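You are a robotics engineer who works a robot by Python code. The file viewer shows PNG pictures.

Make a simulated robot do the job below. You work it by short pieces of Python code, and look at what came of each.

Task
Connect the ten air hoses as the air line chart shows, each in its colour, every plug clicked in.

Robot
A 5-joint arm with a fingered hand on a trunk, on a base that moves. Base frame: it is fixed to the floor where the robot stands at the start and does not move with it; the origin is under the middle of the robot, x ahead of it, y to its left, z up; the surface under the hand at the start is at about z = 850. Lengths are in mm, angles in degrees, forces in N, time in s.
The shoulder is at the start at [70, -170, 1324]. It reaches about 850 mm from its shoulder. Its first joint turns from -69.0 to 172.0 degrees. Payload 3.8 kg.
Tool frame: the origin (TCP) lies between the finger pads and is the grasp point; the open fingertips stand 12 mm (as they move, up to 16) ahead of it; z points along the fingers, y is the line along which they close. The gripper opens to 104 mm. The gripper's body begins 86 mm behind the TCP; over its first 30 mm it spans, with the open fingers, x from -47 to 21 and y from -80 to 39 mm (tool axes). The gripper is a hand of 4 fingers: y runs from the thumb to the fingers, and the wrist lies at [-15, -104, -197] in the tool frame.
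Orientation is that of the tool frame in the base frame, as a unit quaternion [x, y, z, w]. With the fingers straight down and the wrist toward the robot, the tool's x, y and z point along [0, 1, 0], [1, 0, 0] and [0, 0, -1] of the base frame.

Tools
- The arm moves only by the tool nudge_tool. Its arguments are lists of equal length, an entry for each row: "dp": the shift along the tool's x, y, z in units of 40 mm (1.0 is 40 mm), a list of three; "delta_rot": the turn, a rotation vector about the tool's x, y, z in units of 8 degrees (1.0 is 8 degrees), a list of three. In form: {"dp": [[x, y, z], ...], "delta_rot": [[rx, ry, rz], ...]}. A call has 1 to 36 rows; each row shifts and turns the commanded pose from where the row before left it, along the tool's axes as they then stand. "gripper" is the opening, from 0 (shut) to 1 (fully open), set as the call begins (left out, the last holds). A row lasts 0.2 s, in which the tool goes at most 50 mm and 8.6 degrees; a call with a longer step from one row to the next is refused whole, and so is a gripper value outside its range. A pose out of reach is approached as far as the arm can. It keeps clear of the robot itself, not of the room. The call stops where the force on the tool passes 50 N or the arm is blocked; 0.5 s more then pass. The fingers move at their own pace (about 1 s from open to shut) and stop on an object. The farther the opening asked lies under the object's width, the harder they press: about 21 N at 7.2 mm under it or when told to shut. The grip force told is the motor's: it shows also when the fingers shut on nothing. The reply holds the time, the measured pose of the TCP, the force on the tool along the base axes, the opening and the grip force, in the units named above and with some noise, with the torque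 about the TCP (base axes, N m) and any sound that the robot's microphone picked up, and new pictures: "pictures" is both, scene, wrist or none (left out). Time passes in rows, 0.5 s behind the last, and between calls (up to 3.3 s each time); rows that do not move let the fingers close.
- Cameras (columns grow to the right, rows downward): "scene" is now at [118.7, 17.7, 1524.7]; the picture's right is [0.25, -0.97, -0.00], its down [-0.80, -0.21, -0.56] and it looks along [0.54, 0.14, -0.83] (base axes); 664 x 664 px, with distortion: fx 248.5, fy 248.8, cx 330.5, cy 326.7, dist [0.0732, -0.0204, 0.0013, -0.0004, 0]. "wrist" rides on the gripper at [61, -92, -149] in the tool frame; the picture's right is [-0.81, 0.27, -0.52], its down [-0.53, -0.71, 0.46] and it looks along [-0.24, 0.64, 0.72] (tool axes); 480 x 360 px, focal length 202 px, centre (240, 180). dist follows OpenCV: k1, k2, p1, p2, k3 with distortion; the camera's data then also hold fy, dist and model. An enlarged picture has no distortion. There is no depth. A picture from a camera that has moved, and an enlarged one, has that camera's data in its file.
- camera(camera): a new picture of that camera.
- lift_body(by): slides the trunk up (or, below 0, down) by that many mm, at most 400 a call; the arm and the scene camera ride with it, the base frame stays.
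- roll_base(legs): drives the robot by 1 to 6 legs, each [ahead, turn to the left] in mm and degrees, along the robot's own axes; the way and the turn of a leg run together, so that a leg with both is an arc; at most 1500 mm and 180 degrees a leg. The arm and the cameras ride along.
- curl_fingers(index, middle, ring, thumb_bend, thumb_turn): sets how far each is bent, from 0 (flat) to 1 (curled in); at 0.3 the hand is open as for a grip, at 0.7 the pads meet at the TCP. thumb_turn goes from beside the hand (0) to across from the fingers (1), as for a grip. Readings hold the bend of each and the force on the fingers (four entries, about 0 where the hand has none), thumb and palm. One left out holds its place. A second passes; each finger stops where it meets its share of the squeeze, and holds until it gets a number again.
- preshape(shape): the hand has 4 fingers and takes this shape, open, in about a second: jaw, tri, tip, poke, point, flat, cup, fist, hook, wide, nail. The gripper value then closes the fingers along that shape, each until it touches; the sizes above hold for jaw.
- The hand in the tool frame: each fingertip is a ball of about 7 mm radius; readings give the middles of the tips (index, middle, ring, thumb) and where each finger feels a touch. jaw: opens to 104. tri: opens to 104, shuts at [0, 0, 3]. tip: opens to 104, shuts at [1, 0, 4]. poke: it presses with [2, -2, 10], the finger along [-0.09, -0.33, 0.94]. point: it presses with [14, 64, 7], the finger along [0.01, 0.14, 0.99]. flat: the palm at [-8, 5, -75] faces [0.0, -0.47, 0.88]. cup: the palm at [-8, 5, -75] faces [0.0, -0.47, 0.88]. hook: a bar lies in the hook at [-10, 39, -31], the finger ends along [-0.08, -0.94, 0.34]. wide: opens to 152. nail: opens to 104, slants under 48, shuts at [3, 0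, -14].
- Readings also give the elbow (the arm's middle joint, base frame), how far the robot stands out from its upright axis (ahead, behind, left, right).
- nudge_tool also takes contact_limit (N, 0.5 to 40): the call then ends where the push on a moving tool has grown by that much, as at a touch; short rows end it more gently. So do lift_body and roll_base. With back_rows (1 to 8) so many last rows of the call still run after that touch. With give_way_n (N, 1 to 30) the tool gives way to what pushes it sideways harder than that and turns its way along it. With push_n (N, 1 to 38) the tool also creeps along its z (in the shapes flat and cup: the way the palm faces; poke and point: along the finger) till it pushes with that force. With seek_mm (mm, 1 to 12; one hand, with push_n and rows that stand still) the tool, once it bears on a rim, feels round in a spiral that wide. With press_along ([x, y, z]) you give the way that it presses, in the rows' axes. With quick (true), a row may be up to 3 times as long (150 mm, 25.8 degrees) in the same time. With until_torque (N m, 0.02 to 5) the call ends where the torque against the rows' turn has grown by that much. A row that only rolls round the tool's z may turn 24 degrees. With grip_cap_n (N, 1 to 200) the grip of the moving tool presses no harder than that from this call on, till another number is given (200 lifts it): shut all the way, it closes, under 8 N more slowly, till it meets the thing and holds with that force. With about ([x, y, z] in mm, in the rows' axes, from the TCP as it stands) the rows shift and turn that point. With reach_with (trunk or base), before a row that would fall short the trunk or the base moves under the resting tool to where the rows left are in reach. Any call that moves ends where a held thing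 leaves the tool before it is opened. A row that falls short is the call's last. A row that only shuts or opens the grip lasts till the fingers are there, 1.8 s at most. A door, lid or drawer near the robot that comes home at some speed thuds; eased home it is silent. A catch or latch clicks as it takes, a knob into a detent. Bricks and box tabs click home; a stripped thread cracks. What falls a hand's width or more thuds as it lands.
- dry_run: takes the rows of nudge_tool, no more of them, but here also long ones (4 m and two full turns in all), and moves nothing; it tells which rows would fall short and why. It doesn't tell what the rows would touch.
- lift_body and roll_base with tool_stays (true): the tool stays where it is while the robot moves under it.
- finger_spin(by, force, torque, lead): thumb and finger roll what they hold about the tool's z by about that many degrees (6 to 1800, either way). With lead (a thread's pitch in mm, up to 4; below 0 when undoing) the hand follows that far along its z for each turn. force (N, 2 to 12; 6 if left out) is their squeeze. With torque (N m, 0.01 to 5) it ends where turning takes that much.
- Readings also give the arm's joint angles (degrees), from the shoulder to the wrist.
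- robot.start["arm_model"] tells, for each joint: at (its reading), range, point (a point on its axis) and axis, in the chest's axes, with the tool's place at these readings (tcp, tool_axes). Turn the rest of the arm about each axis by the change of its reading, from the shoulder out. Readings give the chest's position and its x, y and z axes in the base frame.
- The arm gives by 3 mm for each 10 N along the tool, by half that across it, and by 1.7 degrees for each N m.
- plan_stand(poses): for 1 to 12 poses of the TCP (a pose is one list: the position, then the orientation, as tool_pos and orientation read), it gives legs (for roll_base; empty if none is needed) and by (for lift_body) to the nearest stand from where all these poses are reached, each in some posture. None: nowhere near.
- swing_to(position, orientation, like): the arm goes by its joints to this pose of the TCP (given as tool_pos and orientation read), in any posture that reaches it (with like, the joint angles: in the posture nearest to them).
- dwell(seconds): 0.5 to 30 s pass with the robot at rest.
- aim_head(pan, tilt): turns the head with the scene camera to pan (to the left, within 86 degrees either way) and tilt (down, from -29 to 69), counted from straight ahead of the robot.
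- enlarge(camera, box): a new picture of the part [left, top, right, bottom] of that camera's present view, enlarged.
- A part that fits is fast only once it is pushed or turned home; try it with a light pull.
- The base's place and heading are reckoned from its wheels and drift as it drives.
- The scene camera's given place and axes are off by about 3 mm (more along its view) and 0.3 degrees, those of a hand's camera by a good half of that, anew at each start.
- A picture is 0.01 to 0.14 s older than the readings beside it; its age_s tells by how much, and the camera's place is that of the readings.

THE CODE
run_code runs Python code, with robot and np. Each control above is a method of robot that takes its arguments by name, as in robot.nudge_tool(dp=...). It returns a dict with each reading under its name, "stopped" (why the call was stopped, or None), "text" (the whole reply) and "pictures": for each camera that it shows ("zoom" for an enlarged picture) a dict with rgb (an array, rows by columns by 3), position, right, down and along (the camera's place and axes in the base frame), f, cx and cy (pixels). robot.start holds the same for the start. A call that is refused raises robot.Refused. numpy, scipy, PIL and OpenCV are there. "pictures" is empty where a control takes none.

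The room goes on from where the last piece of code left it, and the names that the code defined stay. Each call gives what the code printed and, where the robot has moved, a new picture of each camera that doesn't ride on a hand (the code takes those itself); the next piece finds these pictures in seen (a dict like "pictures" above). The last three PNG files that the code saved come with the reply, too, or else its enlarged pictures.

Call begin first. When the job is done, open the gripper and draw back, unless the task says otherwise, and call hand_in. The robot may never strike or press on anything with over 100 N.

Request:
begin()

```text
The code runs in /workdir/runs/start0.
time_s: 0.0
tool_pos: [577.7, -156.5, 1115.5]
orientation: [0.708, 0.707, -0.001, 0.001]
force: [-0.2, -0.1, 0.0]
ft_torque: [0.0, -0.01, 0.02]
width: 103.6
finger_force: 0.0
shape: jaw
bend: [0.3, 0.3, 0.3, 0.3, 0.97]
finger forces: [0.0, 0.0, 0.0, 0.1, 0.0, 0.0]
fingertips: [[5.7, 58.5, 3.2], [-11.4, 58.7, 4.4], [-27.7, 58.7, 0.1], [-0.3, -58.6, 1.8]]
joint angles: [39.3, 0.2, 0.0, 111.3, 0.0, -113.7, 0.0]
elbow: [307.0, -166.5, 1079.0]
trunk travel left (down, up): [-777.0, 163.0]
robot x, y, heading: [0.6, -2.8, -0.2]
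stands out: [653.0, 272.0, 309.0, 309.0]
chest position: [0.2, -0.8, 1322.8]
chest axes: [[1.0, 0.0, -0.0001], [0.0, 1.0, 0.0001], [0.0001, -0.0001, 1.0]]
head pan, tilt: [14.6, 56.1]
at 0 s; pictures: scene
```

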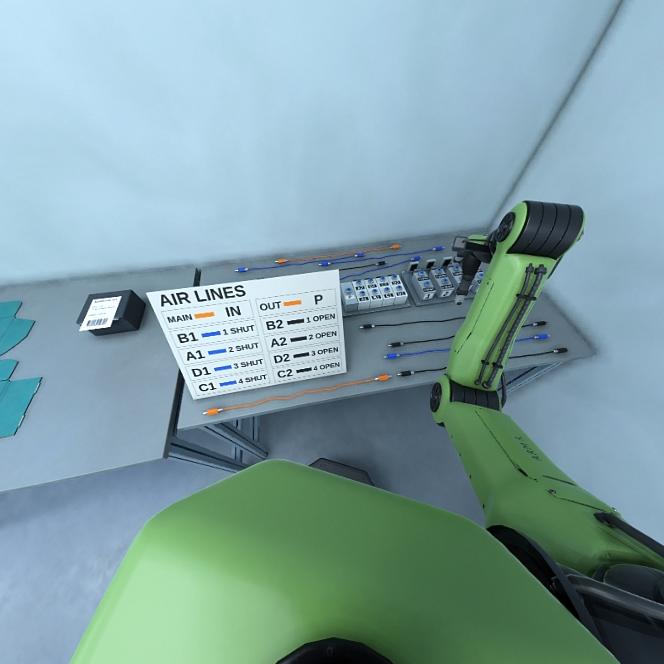

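```python
from PIL import Image
import json
print(robot.start.keys())
print(robot.start['arm_model'])
def save(p,name):
    Image.fromarray(p['rgb']).save(name)
r=robot.enlarge(camera='scene',box=[140,250,360,420]); save(r['pictures']['zoom'],'a.png')
r=robot.enlarge(camera='scene',box=[320,220,520,400]); save(r['pictures']['zoom'],'b.png')
r=robot.camera(camera='wrist'); save(r['pictures']['wrist'],'c.png')
print({k:v for k,v in r['pictures']['wrist'].items() if k!='rgb'})
print(r['text'])
```

```text
dict_keys(['stopped', 'text', 'time_s', 'tool_pos', 'orientation', 'force', 'ft_torque', 'width', 'finger_force', 'shape', 'bend', 'finger forces', 'fingertips', 'joint angles', 'elbow', 'trunk travel left (down, up)', 'robot x, y, heading', 'stands out', 'chest position', 'chest axes', 'head pan, tilt', 'pictures', 'arm_model'])
{'at': [39.33, 0.18, 0.0, 111.33, 0.0, -113.65, -0.01], 'range': [[-66.0, 170.0], [-23.0, 147.0], [0.0, 0.0], [2.0, 144.0], [0.0, 0.0], [-115.0, 115.0], [-172.0, 172.0]], 'point': [[69.9, -100.3, 0.1], [69.9, -169.4, 0.1], [134.5, -169.7, -78.7], [308.0, -170.5, -243.8], [378.3, -170.5, -179.2], [472.8, -170.3, -11.2], [505.9, -170.4, -55.1]], 'axis': [[0.0, -1.0, 0.0001], [-0.7735, -0.0001, -0.6338], [0.0, 0.0, 0.0], [-0.002, -1.0, 0.0026], [0.0, 0.0, 0.0], [-0.002, -1.0, 0.0026], [0.6019, -0.0033, -0.7985]], 'slides': [False, False, False, False, False, False, False], 'tcp': [577.3, -156.0, -208.4], 'tool_axes': [[0.0019, 1.0, -0.0027], [1.0, -0.0019, 0.0002], [0.0002, -0.0027, -1.0]]}
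{'position': array([ 485.3,  -95. , 1266.4]), 'right': array([ 0.2751, -0.8092,  0.5191]), 'down': array([-0.7148, -0.5333, -0.4525]), 'along': array([ 0.643 , -0.2465, -0.7251]), 'f': 202.1, 'cx': 240.0, 'cy': 180.0, 'age_s': 0.031}
taken
at 0 s; pictures: a.png, b.png, c.png
```

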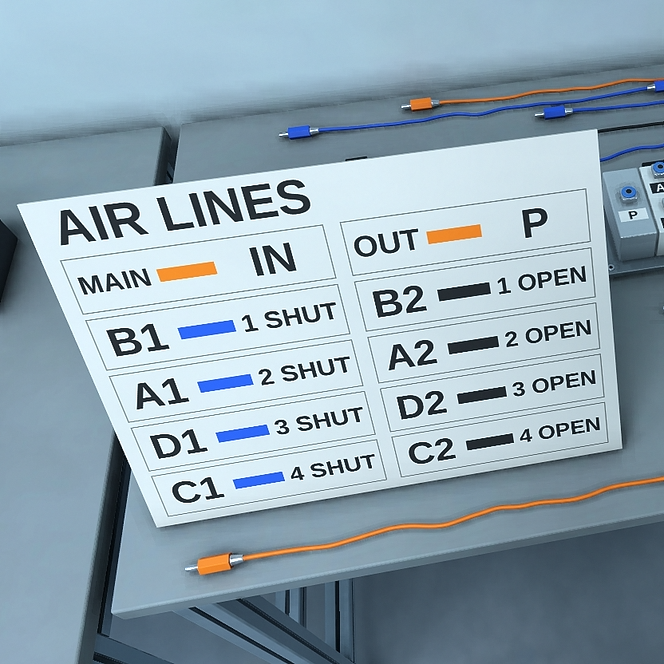

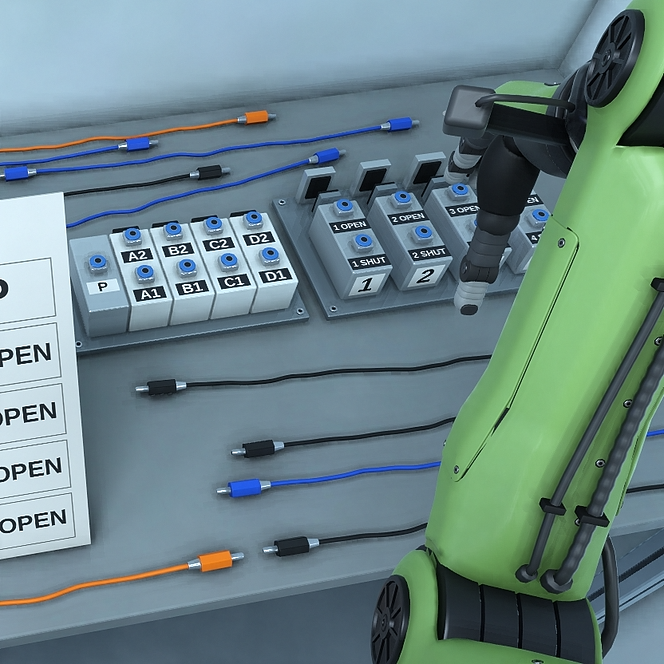

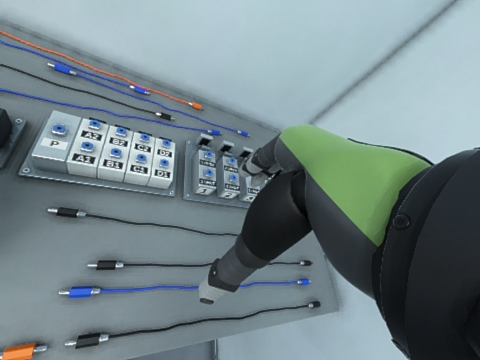

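```python
import time
print(robot.start['text'])
print({k:v for k,v in robot.start['pictures']['scene'].items() if k!='rgb'})
r=robot.aim_head(pan=-10,tilt=50)
save(r['pictures']['scene'],'a.png')
print(r['text'])
r=robot.enlarge(camera='wrist',box=[0,0,240,180]); save(r['pictures']['zoom'],'b.png')
print({k:v for k,v in r['pictures']['zoom'].items() if k!='rgb'}, r['pictures']['zoom']['rgb'].shape)
import os; print(os.listdir('.'))
```

```text
time_s: 0.0
tool_pos: [577.7, -156.5, 1115.5]
orientation: [0.708, 0.707, -0.001, 0.001]
force: [-0.2, -0.1, 0.0]
ft_torque: [0.0, -0.01, 0.02]
width: 103.6
finger_force: 0.0
shape: jaw
bend: [0.3, 0.3, 0.3, 0.3, 0.97]
finger forces: [0.0, 0.0, 0.0, 0.1, 0.0, 0.0]
fingertips: [[5.7, 58.5, 3.2], [-11.4, 58.7, 4.4], [-27.7, 58.7, 0.1], [-0.3, -58.6, 1.8]]
joint angles: [39.3, 0.2, 0.0, 111.3, 0.0, -113.7, 0.0]
elbow: [307.0, -166.5, 1079.0]
trunk travel left (down, up): [-777.0, 163.0]
robot x, y, heading: [0.6, -2.8, -0.2]
stands out: [653.0, 272.0, 309.0, 309.0]
chest position: [0.2, -0.8, 1322.8]
chest axes: [[1.0, 0.0, -0.0001], [0.0, 1.0, 0.0001], [0.0001, -0.0001, 1.0]]
head pan, tilt: [14.6, 56.1]
{'position': array([ 118.7,   17.7, 1524.7]), 'right': array([ 2.520e-01, -9.677e-01, -1.000e-04]), 'down': array([-0.8034, -0.2091, -0.5576]), 'along': array([ 0.5395,  0.1406, -0.8301]), 'f': 248.5, 'cx': 330.5, 'cy': 326.7, 'fy': 248.8, 'dist': array([ 0.0732, -0.0204,  0.0013, -0.0004,  0.    ]), 'model': 'radial', 'age_s': 0.045}
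time_s: 1.3
tool_pos: [577.7, -156.5, 1115.5]
orientation: [0.708, 0.707, -0.001, 0.001]
force: [-0.8, 0.0, -0.6]
ft_torque: [-0.01, -0.02, -0.01]
width: 103.6
finger_force: 0.0
shape: jaw
bend: [0.3, 0.3, 0.3, 0.3, 0.97]
finger forces: [0.0, 0.0, 0.0, 0.0, 0.1, 0.0]
fingertips: [[5.7, 58.5, 3.2], [-11.4, 58.7, 4.4], [-27.7, 58.7, 0.1], [-0.3, -58.6, 1.8]]
joint angles: [39.3, 0.2, 0.0, 111.3, 0.0, -113.7, 0.0]
elbow: [307.0, -166.5, 1079.0]
trunk travel left (down, up): [-777.0, 163.0]
robot x, y, heading: [0.6, -2.8, -0.2]
stands out: [653.0, 272.0, 309.0, 309.0]
chest position: [0.2, -0.8, 1322.8]
chest axes: [[1.0, 0.0, -0.0001], [0.0, 1.0, 0.0001], [0.0001, -0.0001, 1.0]]
head pan, tilt: [-10.0, 50.0]
{'position': array([ 485.3,  -95. , 1266.4]), 'right': array([ 0.2751, -0.8092,  0.5191]), 'down': array([-0.7148, -0.5333, -0.4525]), 'along': array([ 0.643 , -0.2466, -0.7251]), 'f': 404.2, 'cx': 480.0, 'cy': 360.0, 'age_s': 0.05} (360, 480, 3)
['now.json', '.link', '.new', 'a.png', '.mark', 'c.png', '.shown', 'printed.txt', 'pics', 'b.png']
at 1 s; pictures: scene, a.png, b.png
```

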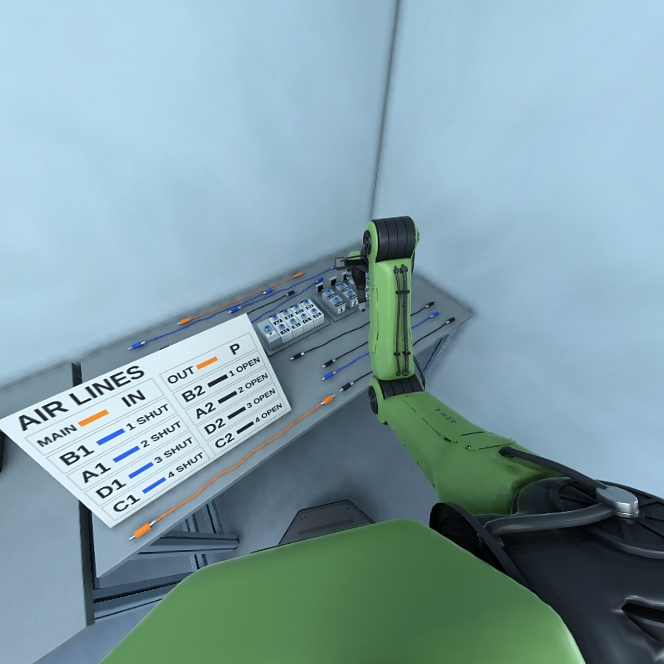

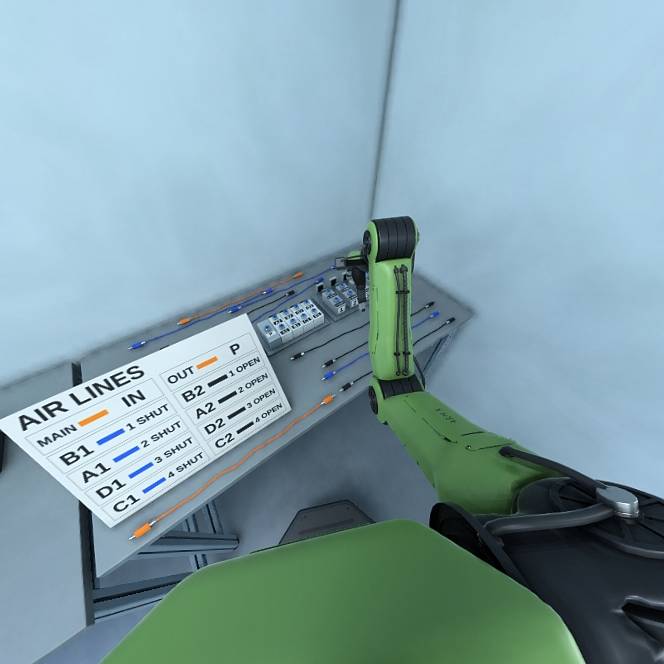

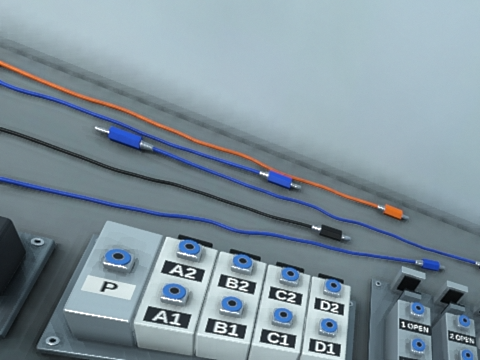

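```python
lib = r'''
import numpy as np, cv2, time
from PIL import Image, ImageDraw
from scipy.spatial.transform import Rotation as Rot
from scipy.optimize import least_squares
np.set_printoptions(precision=2,suppress=True,linewidth=160)
AM=robot.start['arm_model']
JI=[0,1,3,5,6]
Q0=np.array(AM['at'])[JI]; JP=np.array(AM['point'])[JI]; JA=np.array(AM['axis'])[JI]; JA=JA/np.linalg.norm(JA,axis=1)[:,None]
JR=np.array(AM['range'])[JI]
T0=np.eye(4); T0[:3,:3]=Rot.from_matrix(np.array(AM['tool_axes']).T).as_matrix(); T0[:3,3]=AM['tcp']
def rodr(a,th):
    K=np.array([[0,-a[2],a[1]],[a[2],0,-a[0]],[-a[1],a[0],0]]); return np.eye(3)+np.sin(th)*K+(1-np.cos(th))*K@K
def Rx(d): return rodr([1,0,0],np.radians(d))
def Ry(d): return rodr([0,1,0],np.radians(d))
def Rz(d): return rodr([0,0,1],np.radians(d))
def unit(v): v=np.array(v,float); return v/np.linalg.norm(v)
def fk(q,links=False):
    T=np.eye(4); L=[]
    for i in range(5):
        L.append(T[:3,:3]@JP[i]+T[:3,3])
        R=rodr(JA[i],np.radians(q[i]-Q0[i])); M=np.eye(4); M[:3,:3]=R; M[:3,3]=JP[i]-R@JP[i]; T=T@M
    return (T@T0,L) if links else T@T0
def mkT(p,R):
    T=np.eye(4); T[:3,:3]=R; T[:3,3]=p; return T
S={}
def upd(r):
    if 'tool_pos' in r:
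        S['r']=r; S['p']=np.array(r['tool_pos'],float); S['R']=Rot.from_quat(r['orientation']).as_matrix()
        S['q']=np.array(r['joint angles'])[JI]
        S['C']=mkT(r['chest position'],np.array(r['chest axes']).T)
    return r
def brief(r=None):
    r=r or S['r']
    print('t',r['time_s'],'p',r['tool_pos'],'q',np.array(r['joint angles'])[JI],'F',r['force'],'w',r['width'],'ff',r['finger_force'],'base',r['robot x, y, heading'],'cz',r['chest position'][2],'stop',r['stopped'])
    ex=[l for l in r['text'].split('\n') if l.split(':')[0] not in ('time_s','tool_pos','orientation','force','ft_torque','width','finger_force','shape','bend','finger forces','fingertips','joint angles','elbow','trunk travel left (down, up)','robot x, y, heading','stands out','chest position','chest axes','head pan, tilt')]
    if ex: print('   >>',' | '.join(ex))
def save(p,name,scale=1):
    a=p['rgb'] if isinstance(p,dict) else p
    im=Image.fromarray(a)
    if scale!=1: im=im.resize((int(im.width*scale),int(im.height*scale)),Image.BICUBIC)
    im.save(name)
def ray(c,u,v):
    x=(u-c['cx'])/c['f']; y=(v-c['cy'])/c.get('fy',c['f'])
    if 'dist' in c:
        x,y=cv2.undistortPoints(np.array([[[x,y]]],float),np.eye(3),np.array(c['dist'],float))[0,0]
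    d=x*np.array(c['right'])+y*np.array(c['down'])+np.array(c['along']); return np.array(c['position'],float),d/np.linalg.norm(d)
def onz(c,u,v,z):
    o,d=ray(c,u,v); return o+d*(z-o[2])/d[2]
def proj(c,P):
    P=np.array(P,float); d=P-np.array(c['position']); z=d@np.array(c['along']); x=d@np.array(c['right'])/z; y=d@np.array(c['down'])/z
    if 'dist' in c:
        k1,k2,p1,p2,k3=c['dist']; r2=x*x+y*y; g=1+k1*r2+k2*r2*r2+k3*r2**3
        x,y=x*g+2*p1*x*y+p2*(r2+2*x*x), y*g+p1*(r2+2*y*y)+2*p2*x*y
    return np.stack([c['cx']+c['f']*x, c['cy']+c.get('fy',c['f'])*y],-1)
def tri(obs):
    A=np.zeros((3,3)); b=np.zeros(3); rs=[ray(*o) for o in obs]
    for o,d in rs:
        M=np.eye(3)-np.outer(d,d); A+=M; b+=M@o
    P=np.linalg.solve(A,b); return P,np.array([np.linalg.norm(np.cross(P-o,d)) for o,d in rs])
def cam(n): return robot.camera(camera=n)['pictures'][n]
def zoom(n,box): return robot.enlarge(camera=n,box=[int(b) for b in box])['pictures']['zoom']
'''
open('lib1.py','w').write(lib); exec(lib)
s0=robot.start['pictures']['scene']
w0=cam('wrist')
# port P, A1, D1
print(tri([(s0,320+97*200/664,210+263*200/664),(w0,59,129)]))
print(tri([(s0,320+270*200/664,210+254*200/664),(w0,164.5,163)]))
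print(tri([(s0,320+292*200/664,210+546*200/664),(w0,88,340)]))
print(tri([(s0,320+162*200/664,210+387*200/664),(w0,67,212)]))
for uv in [(146,292),(339,270),(193,399),(347,372),(177,429),(597,353),(200,268)]:
    print(uv,onz(s0,*uv,850))
```

```text
(array([667.42,  98.58, 924.02]), array([1.63, 1.63]))
(array([706.04, -59.56, 939.31]), array([2.52, 2.52]))
(array([ 448.25, -116.75,  863.61]), array([5.51, 5.51]))
(array([575.35,  14.93, 875.  ]), array([4.65, 4.65]))
(146, 292) [536.79 790.36 850.  ]
(339, 270) [819.55 166.47 850.  ]
(193, 399) [239.11 429.87 850.  ]
(347, 372) [416.03  45.66 850.  ]
(177, 429) [163.58 425.55 850.  ]
(597, 353) [ 664.7  -641.74  850.  ]
(200, 268) [692.25 678.57 850.  ]
at 1 s; pictures: none, as the robot has not moved
```

```python
lib2 = r'''
def curT(): return mkT(S['p'],S['R'])
def rows_from(Ts,T=None):
    T=curT() if T is None else T
    dp=[];dr=[]
    for U in Ts:
        dp.append((T[:3,:3].T@(U[:3,3]-T[:3,3])/40).tolist())
        dr.append((np.degrees(Rot.from_matrix(T[:3,:3].T@U[:3,:3]).as_rotvec())/8).tolist()); T=U
    return dp,dr
def ik(T,C=None,q0=None,wr=3.0,wmask=None):
    C=S['C'] if C is None else C
    q0=S['q'] if q0 is None else q0
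    def f(q):
        U=C@fk(q); e=np.degrees(Rot.from_matrix(U[:3,:3]@T[:3,:3].T).as_rotvec())
        if wmask is not None: e=e*wmask
        return np.r_[U[:3,3]-T[:3,3], wr*e]
    s=least_squares(f,np.clip(q0,JR[:,0]+.01,JR[:,1]-.01),bounds=(JR[:,0],JR[:,1]))
    U=C@fk(s.x)
    return s.x,np.linalg.norm(U[:3,3]-T[:3,3]),np.degrees(Rot.from_matrix(U[:3,:3]@T[:3,:3].T).as_rotvec())
def qpath(q1,step=30,rstep=6):
    q0=S['q']; C=S['C']
    n=1
    while True:
        Ts=[C@fk(q0+(q1-q0)*i/n) for i in range(n+1)]
        ok=all(np.linalg.norm(a[:3,3]-b[:3,3])<=step and np.degrees(Rot.from_matrix(a[:3,:3].T@b[:3,:3]).magnitude())<=rstep for a,b in zip(Ts,Ts[1:]))
        if ok: return Ts
        n+=1
def move_q(q1,step=30,rstep=6,**kw):
    Ts=qpath(np.array(q1,float),step,rstep)
    dp,dr=rows_from(Ts[1:],Ts[0])
    for i in range(0,len(dp),36):
        r=upd(robot.nudge_tool(dp=dp[i:i+36],delta_rot=dr[i:i+36],**kw))
        if r['stopped']: break
    return r
'''
open('lib2.py','w').write(lib2); exec(lib2)
r=upd(robot.lift_body(by=160)); brief()
r=upd(robot.aim_head(pan=15,tilt=55))
s1=r['pictures']['scene']
w1=cam('wrist'); save(w1,'a.png',2)
z=zoom('scene',[200,240,460,440]); save(z,'b.png')
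print({k:v for k,v in z.items() if k!='rgb'})
```

```text
t 3.8 p [576.5, -155.2, 1276.3] q [  39.3    0.2  111.4 -113.8    0. ] F [0.2, -0.3, 0.3] w 103.6 ff 0.1 base [0.6, -2.8, -0.2] cz 1482.5 stop None
{'position': array([ 119.9,   18.4, 1685.1]), 'right': array([ 0.26, -0.97, -0.  ]), 'down': array([-0.79, -0.21, -0.57]), 'along': array([ 0.56,  0.15, -0.82]), 'f': 646.1, 'cx': 332.9, 'cy': 298.8, 'age_s': 0.053}
at 5 s; pictures: scene, a.png, b.png
```

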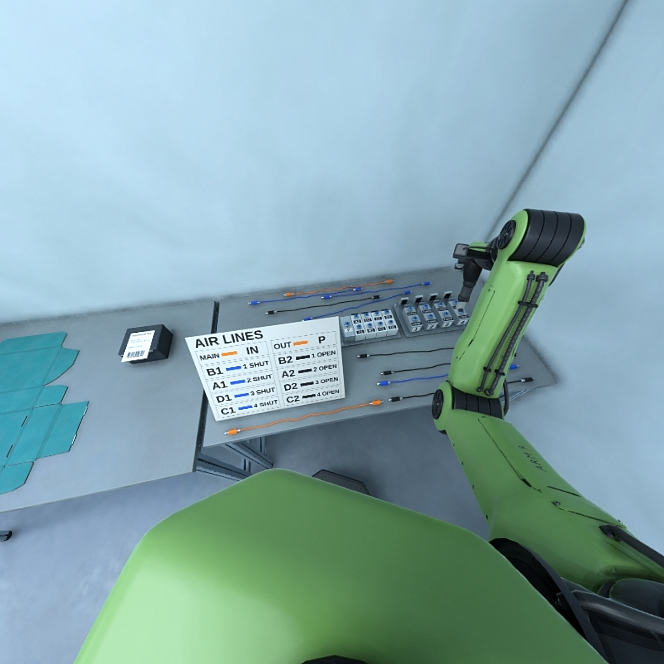

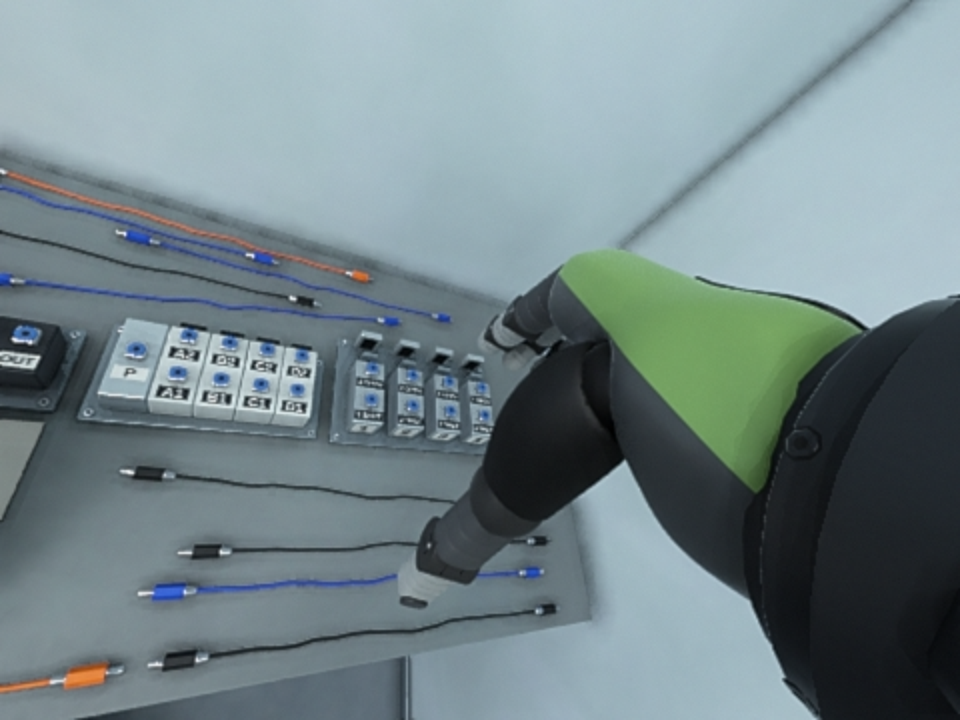

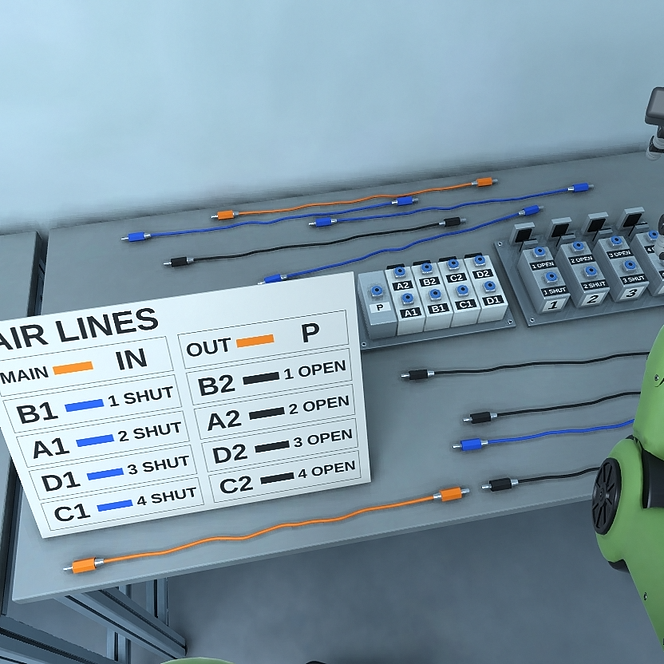

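```python
for n,a,b in [('chartTL',(146,292),(185,337)),('chartTR',(339,270),(339,316)),('chartBL',(193,399),(216,421)),('chartBR',(347,372),(345,398)),('tableFL',(177,429),(201,446))]:
    print(n,tri([(s0,*a),(s1,*b)]))
for uv in [(201,446),(220,298),(556,381),(460,268)]: print(onz(s1,*uv,850))
for p in [(560,50,1276),(560,200,1300),(500,250,1300)]:
    for yaw in (0,20,40):
        T=mkT(p,Rz(yaw)@S['R']); print(p,yaw,ik(T))
```

```text
chartTL (array([ 376.7 ,  493.17, 1109.25]), array([0.64, 0.64]))
chartTR (array([ 562.59,  111.21, 1097.53]), array([0.7, 0.7]))
chartBL (array([236.24, 419.22, 867.33]), array([0.23, 0.23]))
chartBR (array([404.09,  44.78, 877.02]), array([0.25, 0.25]))
tableFL (array([168.09, 466.08, 782.94]), array([0.05, 0.05]))
[164.56 432.8  850.  ]
[710.57 679.64 850.  ]
[ 667.47 -635.62  850.  ]
[1180.54 -342.94  850.  ]
(560, 50, 1276) 0 (array([  39.56,  -20.99,  103.43, -109.72,    2.71]), np.float64(22.478622221282365), array([17.51,  4.28, 11.77]))
(560, 50, 1276) 20 (array([  39.67,  -23.  ,  102.94, -109.42,  -13.48]), np.float64(13.877720436436384), array([9.28, 2.82, 6.23]))
(560, 50, 1276) 40 (array([  42.73,  -23.  ,   98.6 , -112.34,  -27.65]), np.float64(18.2826774098633), array([-0.07,  2.52, -0.48]))
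(560, 200, 1300) 0 (array([  61.9 ,  -23.  ,   62.52, -104.84,   17.82]), np.float64(118.99678583752377), array([16.13, 20.01,  6.07]))
(560, 200, 1300) 20 (array([  60.22,  -23.  ,   65.56, -103.85,    1.84]), np.float64(127.82933969500907), array([ 7.02, 16.69, -0.03]))
(560, 200, 1300) 40 (array([  60.28,  -23.  ,   65.29, -103.97,  -13.3 ]), np.float64(136.29051867404368), array([-2.17, 12.91, -6.88]))
(500, 250, 1300) 0 (array([  58.92,  -23.  ,   67.77, -112.3 ,   20.53]), np.float64(186.49674995860897), array([16.73, 25.45,  3.19]))
(500, 250, 1300) 20 (array([  57.58,  -23.  ,   70.23, -111.14,    4.99]), np.float64(194.82751634902573), array([ 7.37, 22.54, -2.73]))
(500, 250, 1300) 40 (array([  57.54,  -23.  ,   70.01, -111.04,   -9.94]), np.float64(203.0762692850602), array([-2.1 , 18.86, -9.35]))
at 5 s; pictures: none, as the robot has not moved
```

```python
r=upd(robot.roll_base(legs=[[0,25]])); brief()
r=upd(robot.aim_head(pan=-15,tilt=58)); s2=r['pictures']['scene']
w2=cam('wrist'); save(w2,'a.png',2)
r=upd(robot.roll_base(legs=[[0,25]])); brief()
w3=cam('wrist'); save(w3,'b.png',2)
r=upd(robot.aim_head(pan=-55,tilt=58)); s3=r['pictures']['scene']
print(r['stands out'])
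```

```text
t 6.9 p [588.9, 100.3, 1275.4] q [  39.4    0.2  111.4 -113.8    0. ] F [-0.1, -0.5, -0.2] w 103.6 ff 0.2 base [-0.9, 1.8, 24.7] cz 1483.8 stop None
t 10.1 p [491.8, 339.6, 1274.7] q [  39.3    0.2  111.5 -113.8    0. ] F [0.1, -0.2, 0.7] w 103.6 ff 0.1 base [-2.6, 2.1, 50.1] cz 1483.4 stop None
[653.0, 272.0, 309.0, 309.0]
at 12 s; pictures: scene, a.png, b.png
```

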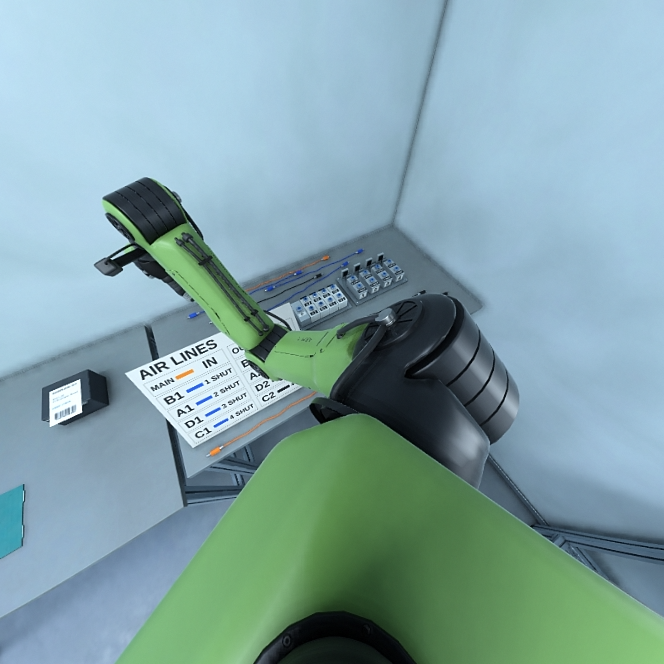

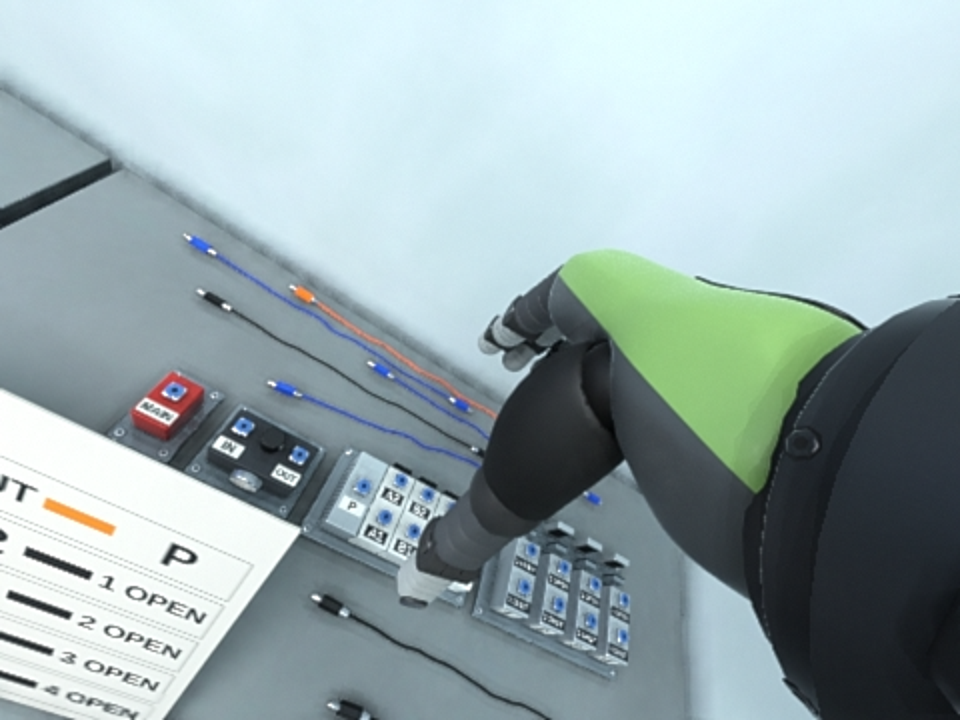

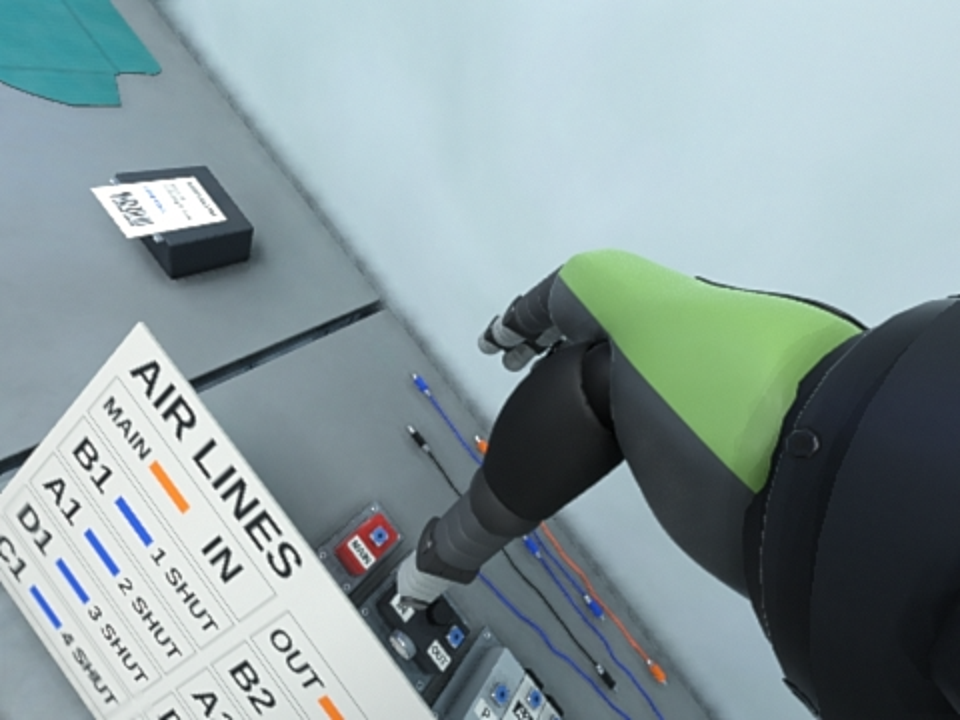

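```python
r=upd(robot.roll_base(legs=[[0,-25]])); brief()
w4=cam('wrist')
z4a=zoom('wrist',[40,160,200,280]); save(z4a,'a.png',2)
r=upd(robot.aim_head(pan=-80,tilt=45)); save(r['pictures']['scene'],'b.png')
r=upd(robot.aim_head(pan=80,tilt=45))
```

```text
t 13.4 p [589.6, 99.8, 1274.9] q [  39.4    0.2  111.5 -113.9    0. ] F [-0.4, -0.2, -0.6] w 103.6 ff 0.0 base [-0.5, 0.6, 24.8] cz 1483.1 stop None
at 18 s; pictures: scene, a.png, b.png
```

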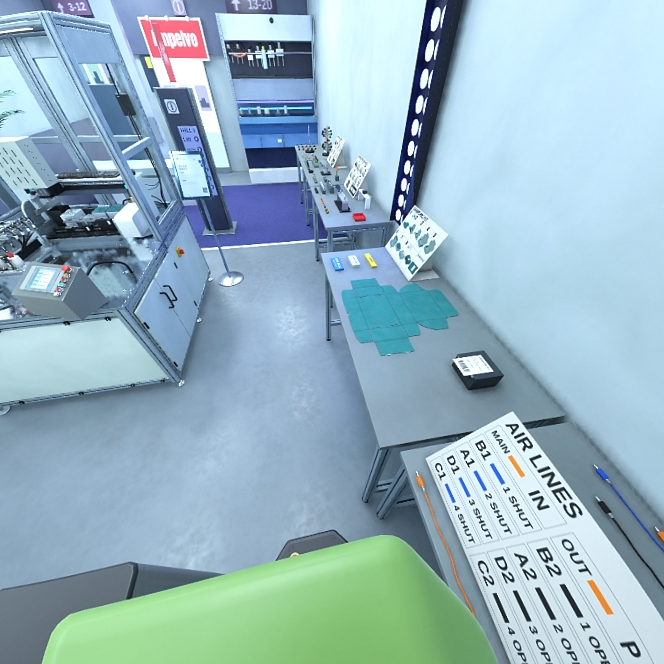

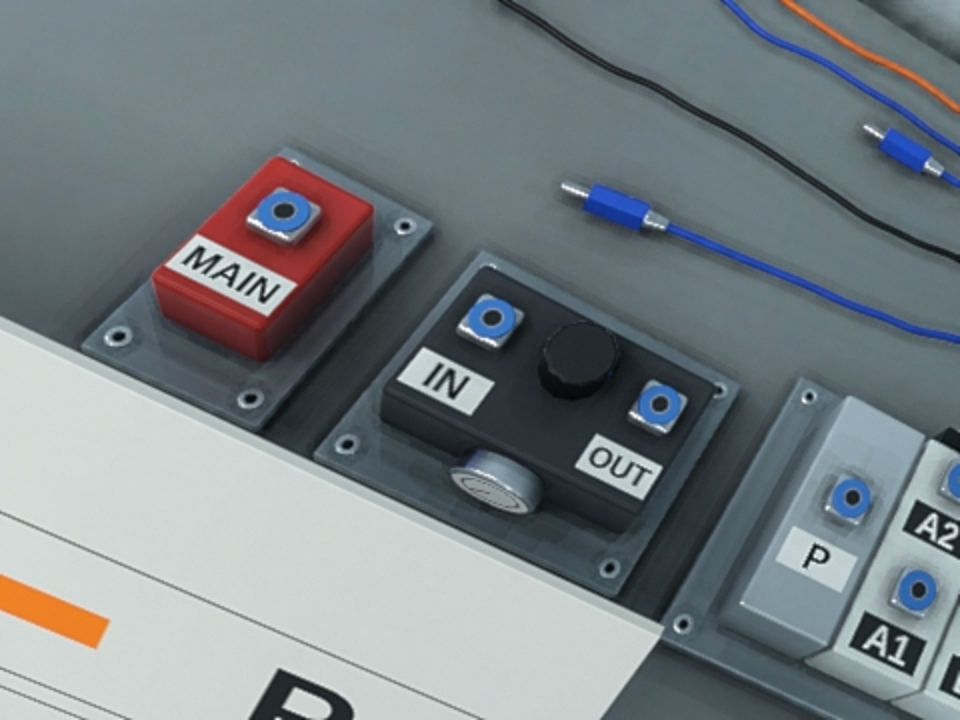

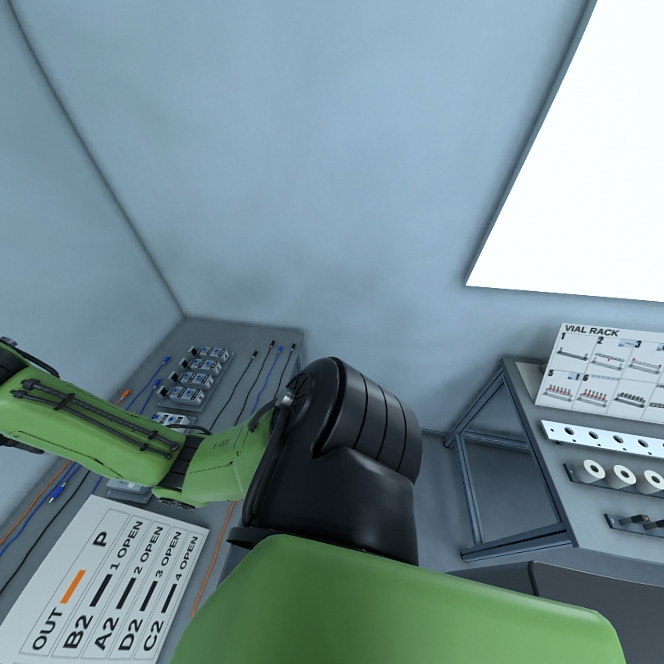

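```python
AT=24.7
W2T=np.linalg.inv(mkT([0,0,0],Rz(AT)))
def tt(p): return Rz(-AT)@np.array(p,float)
def ww(p): return Rz(AT)@np.array(p,float)
r=upd(robot.roll_base(legs=[[0,-25]])); brief()
r=upd(robot.aim_head(pan=5,tilt=55)); s5=r['pictures']['scene']
zs=zoom('scene',[370,280,520,370]); save(zs,'a.png',1.5)
zw=zoom('wrist',[0,140,140,245]); save(zw,'b.png',2)
zw2=zoom('wrist',[130,140,270,245]); save(zw2,'c.png',2)
```

```text
t 19.4 p [576.1, -156.8, 1276.1] q [  39.5    0.2  111.5 -113.9    0. ] F [-0.2, -0.2, 1.3] w 103.6 ff 0.1 base [0.2, -1.3, -0.2] cz 1482.6 stop None
at 21 s; pictures: scene, a.png, b.png, c.png
```

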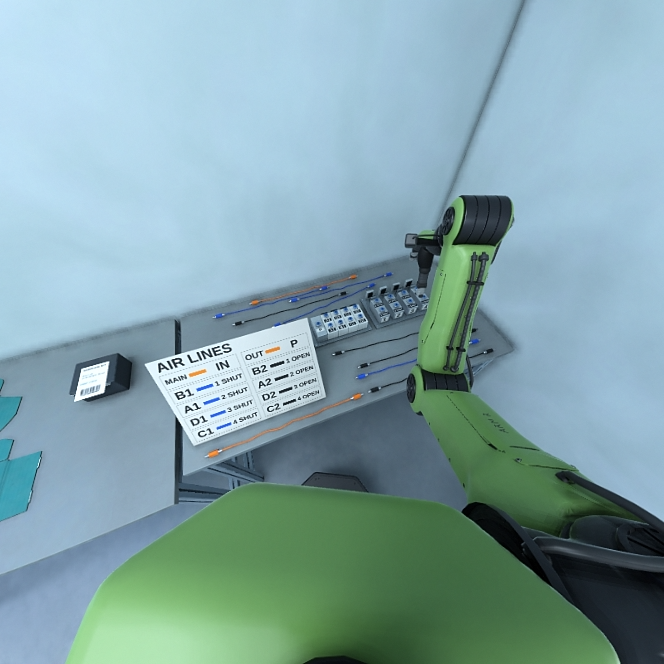

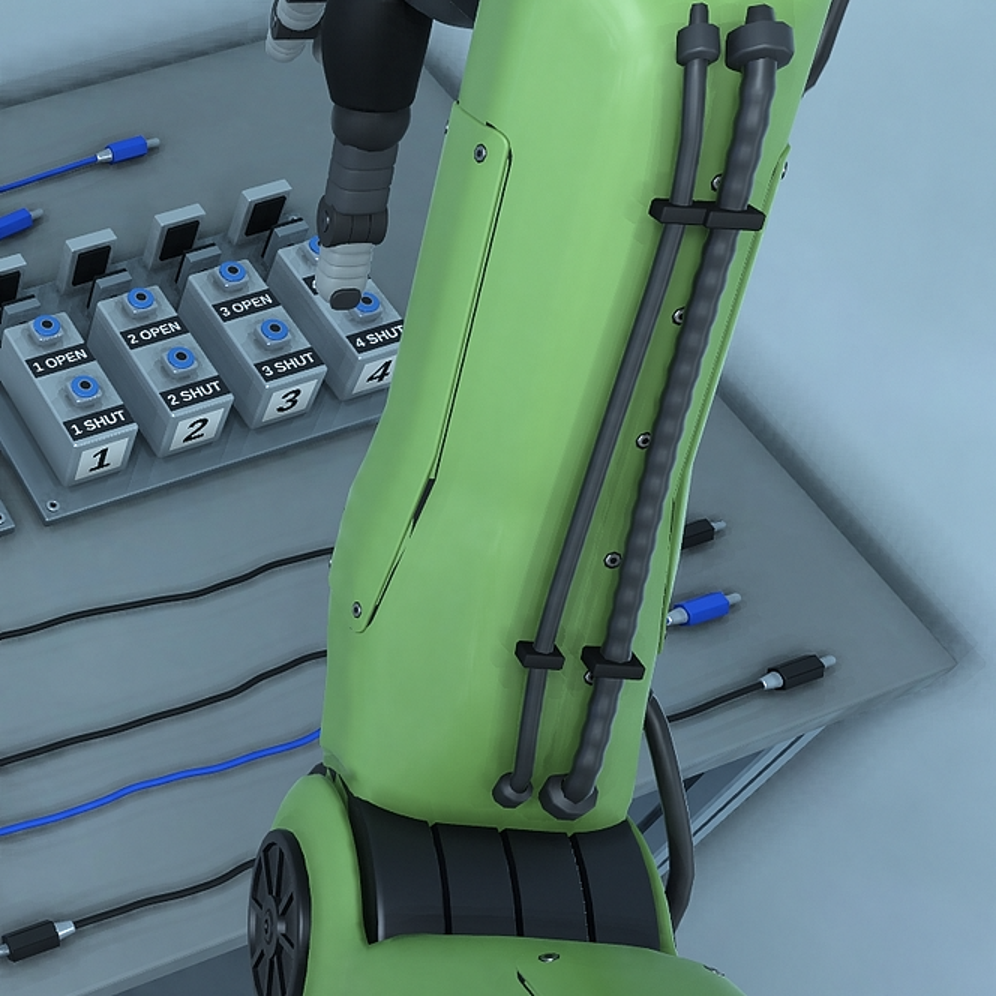

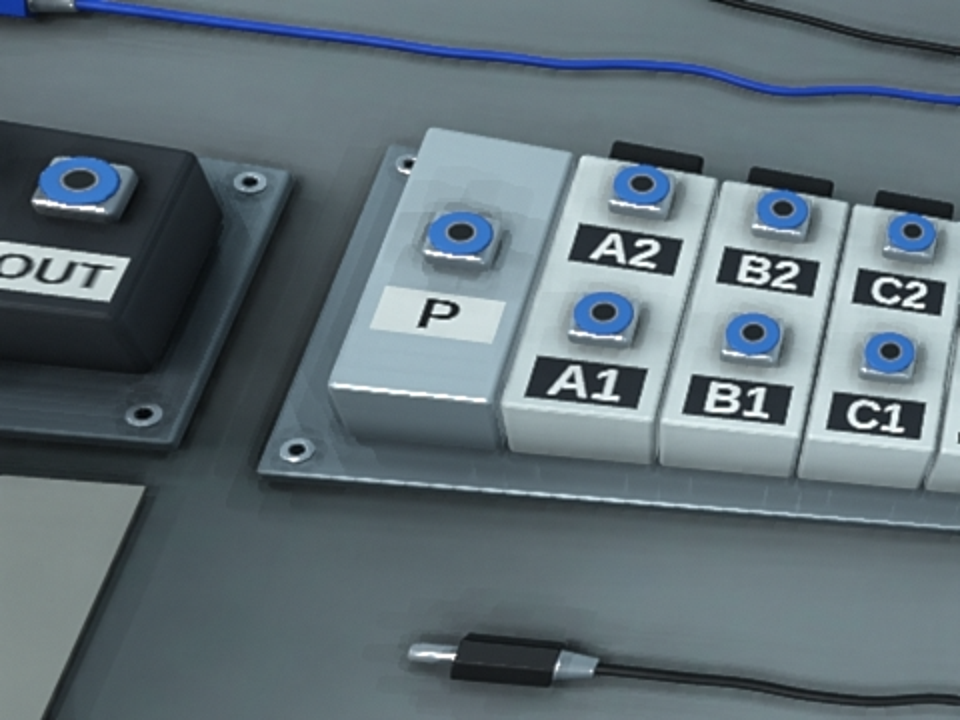

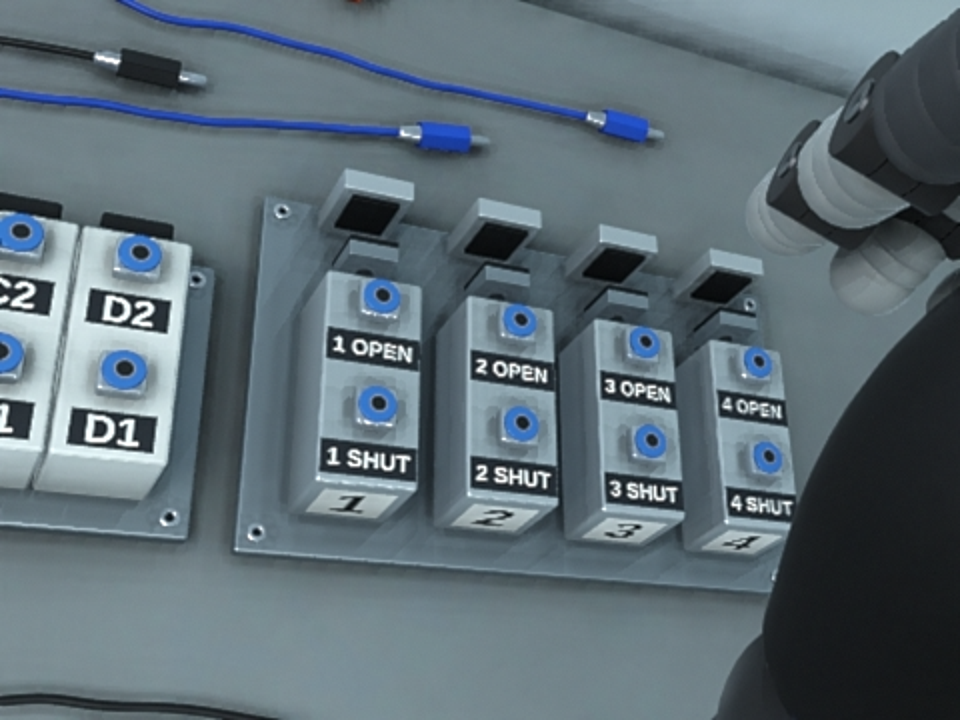

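```python
zs2=zoom('scene',[300,270,420,390]); save(zs2,'a.png',1.5)
for n,a,b in [('1O',(47,325),(381,296)),('1S',(85,387),(377,404)),('2O',(141,298),(520,319)),('2S',(180,357),(521,424)),('3O',(232,271),(644,342)),('3S',(274,331),(650,441)),('4S',(366,303),(768,457)),('screw',(53,505),(256,532)),('bplug',(158,142),(663,135))]:
    P,e=tri([(zs,a[0]/1.5,a[1]/1.5),(zw2,b[0]/2,b[1]/2)]); print(n,tt(P),e)
for n,a,b in [('OUT',(659,404),(78,180)),('P',(852,497),(461,232)),('A1',(918,590),(604,312)),('scr',(610,568),(144,413)),('scr',(682,624),(297,449))]:
    P,e=tri([(z4a,a[0]/2,a[1]/2),(zw,b[0]/2,b[1]/2)]); print(n,tt(P),e)
```

```text
1O [ 686.17 -448.95  917.42] [4.12 4.12]
1S [ 640.08 -451.64  910.87] [4.19 4.19]
2O [ 692.86 -516.29  907.95] [4.15 4.15]
2S [ 642.5  -516.12  907.78] [3.49 3.49]
3O [ 697.13 -583.1   901.62] [3.57 3.57]
3S [ 650.01 -587.49  894.  ] [3.49 3.49]
4S [ 654.22 -657.43  887.4 ] [2.89 2.89]
screw [ 598.73 -419.01  862.73] [4.28 4.28]
bplug [ 858.44 -628.42  855.43] [4.19 4.19]
OUT [657.49 -99.51 917.48] [1.45 1.45]
P [ 660.13 -184.92  916.84] [1.41 1.41]
A1 [ 639.13 -226.68  917.13] [1.47 1.47]
scr [ 608.14 -118.87  868.46] [1.57 1.57]
scr [ 601.5  -155.05  866.98] [1.79 1.79]
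at 21 s; pictures: a.png
```

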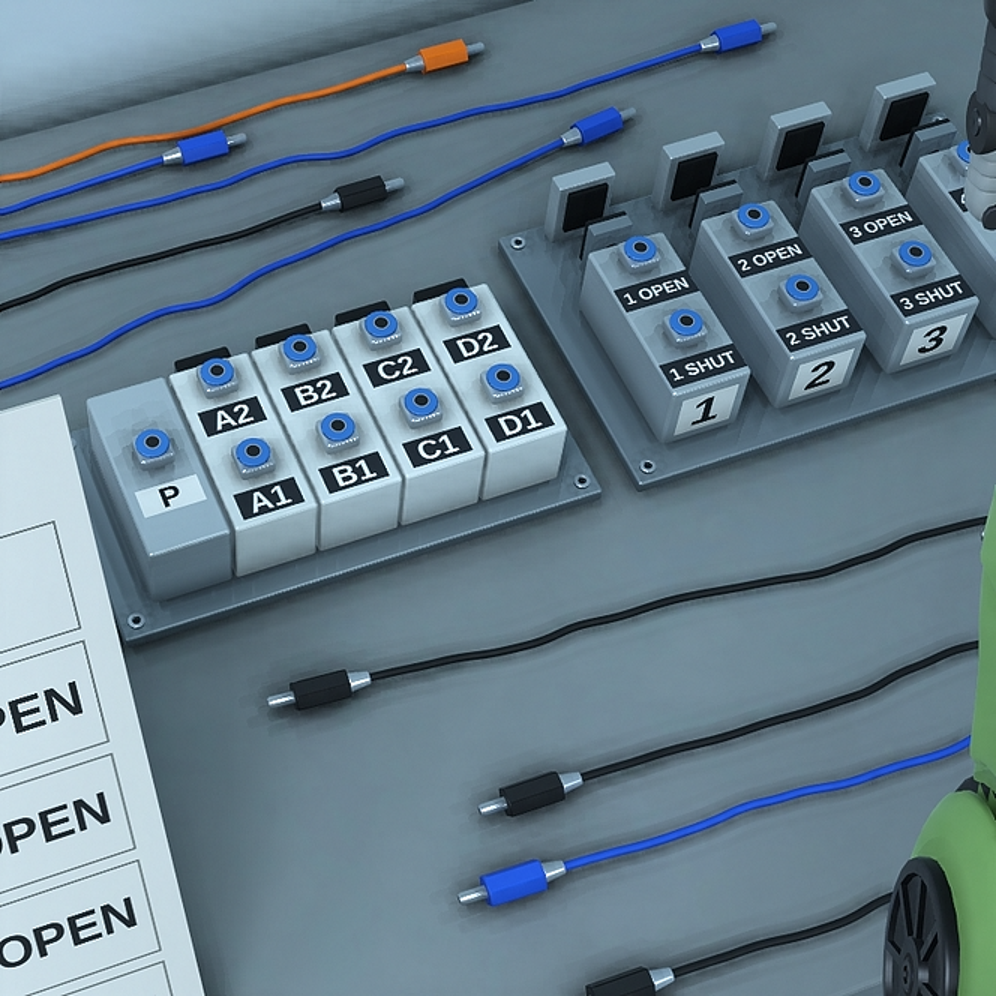

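```python
for sh in ['tip','nail','tri']:
    r=upd(robot.preshape(shape=sh)); print(sh,r['bend'],r['fingertips'],r['width'])
    for g in [0.4,0.25,0.12]:
        r=upd(robot.nudge_tool(dp=[[0,0,0]]*3,delta_rot=[[0,0,0]]*3,gripper=g)); print('  ',g,r['bend'],r['fingertips'],r['width'])
    if sh=='tip':
        a=cam('wrist'); b=zoom('scene',[385,215,465,295])
    if sh=='nail':
        a2=cam('wrist'); b2=zoom('scene',[385,215,465,295])
save(np.hstack([a['rgb'],a2['rgb']]),'a.png'); save(np.hstack([b['rgb'],b2['rgb']]),'b.png',0.75)
```

```text
tip [0.31, 0.92, 0.93, 0.3, 0.97] [[-0.6, 57.7, 1.8], [-8.8, -4.1, -45.4], [-26.4, -6.1, -51.5], [-0.3, -58.6, 1.8]] 97.9
   0.4 [0.54, 0.93, 0.95, 0.55, 1.0] [[0.5, 28.6, 3.9], [-9.4, -3.9, -46.5], [-25.2, -6.7, -55.1], [0.4, -29.7, 3.8]] 42.0
   0.25 [0.59, 0.93, 0.95, 0.6, 1.0] [[-0.1, 19.3, 3.6], [-9.4, -3.9, -46.5], [-25.2, -6.7, -55.1], [0.0, -21.0, 3.0]] 25.1
   0.12 [0.65, 0.93, 0.95, 0.66, 1.0] [[0.4, 12.9, 3.9], [-8.4, -4.2, -49.1], [-25.2, -6.7, -55.1], [0.4, -13.9, 3.0]] 12.0
nail [0.3, 0.93, 0.95, 0.3, 0.97] [[0.2, 57.6, 2.5], [-9.1, -4.0, -47.7], [-25.2, -6.7, -55.1], [-0.1, -57.4, 1.9]] 102.6
   0.4 [0.64, 0.93, 0.95, 0.42, 1.0] [[2.4, 28.9, -13.8], [-9.2, -3.7, -47.0], [-25.2, -6.7, -55.1], [1.1, -28.6, -15.1]] 41.4
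   0.25 [0.71, 0.93, 0.95, 0.5, 1.0] [[2.6, 19.7, -13.9], [-7.6, -3.7, -46.9], [-25.2, -6.7, -55.1], [2.1, -20.9, -14.6]] 26.2
   0.12 [0.73, 0.93, 0.95, 0.5, 1.0] [[3.0, 13.8, -13.1], [-7.6, -3.7, -46.9], [-25.2, -6.7, -55.1], [1.9, -14.7, -14.8]] 12.4
tri [0.32, 0.35, 0.95, 0.34, 0.97] [[8.4, 54.8, 4.3], [-11.1, 53.3, 3.4], [-25.2, -6.7, -55.1], [0.3, -56.5, 3.5]] 94.9
   0.4 [0.54, 0.54, 0.95, 0.54, 1.0] [[8.9, 28.0, 3.7], [-8.7, 27.3, 3.5], [-25.2, -6.7, -55.1], [-0.1, -29.0, 2.8]] 40.1
   0.25 [0.6, 0.6, 0.95, 0.61, 1.0] [[9.1, 20.1, 3.7], [-9.2, 20.1, 3.8], [-25.3, -7.2, -55.7], [0.1, -20.7, 2.2]] 25.1
   0.12 [0.65, 0.65, 0.95, 0.66, 1.0] [[8.9, 12.5, 4.9], [-9.7, 13.1, 4.5], [-25.3, -7.2, -55.7], [0.3, -14.1, 3.0]] 11.2
at 39 s; pictures: scene, a.png, b.png
```

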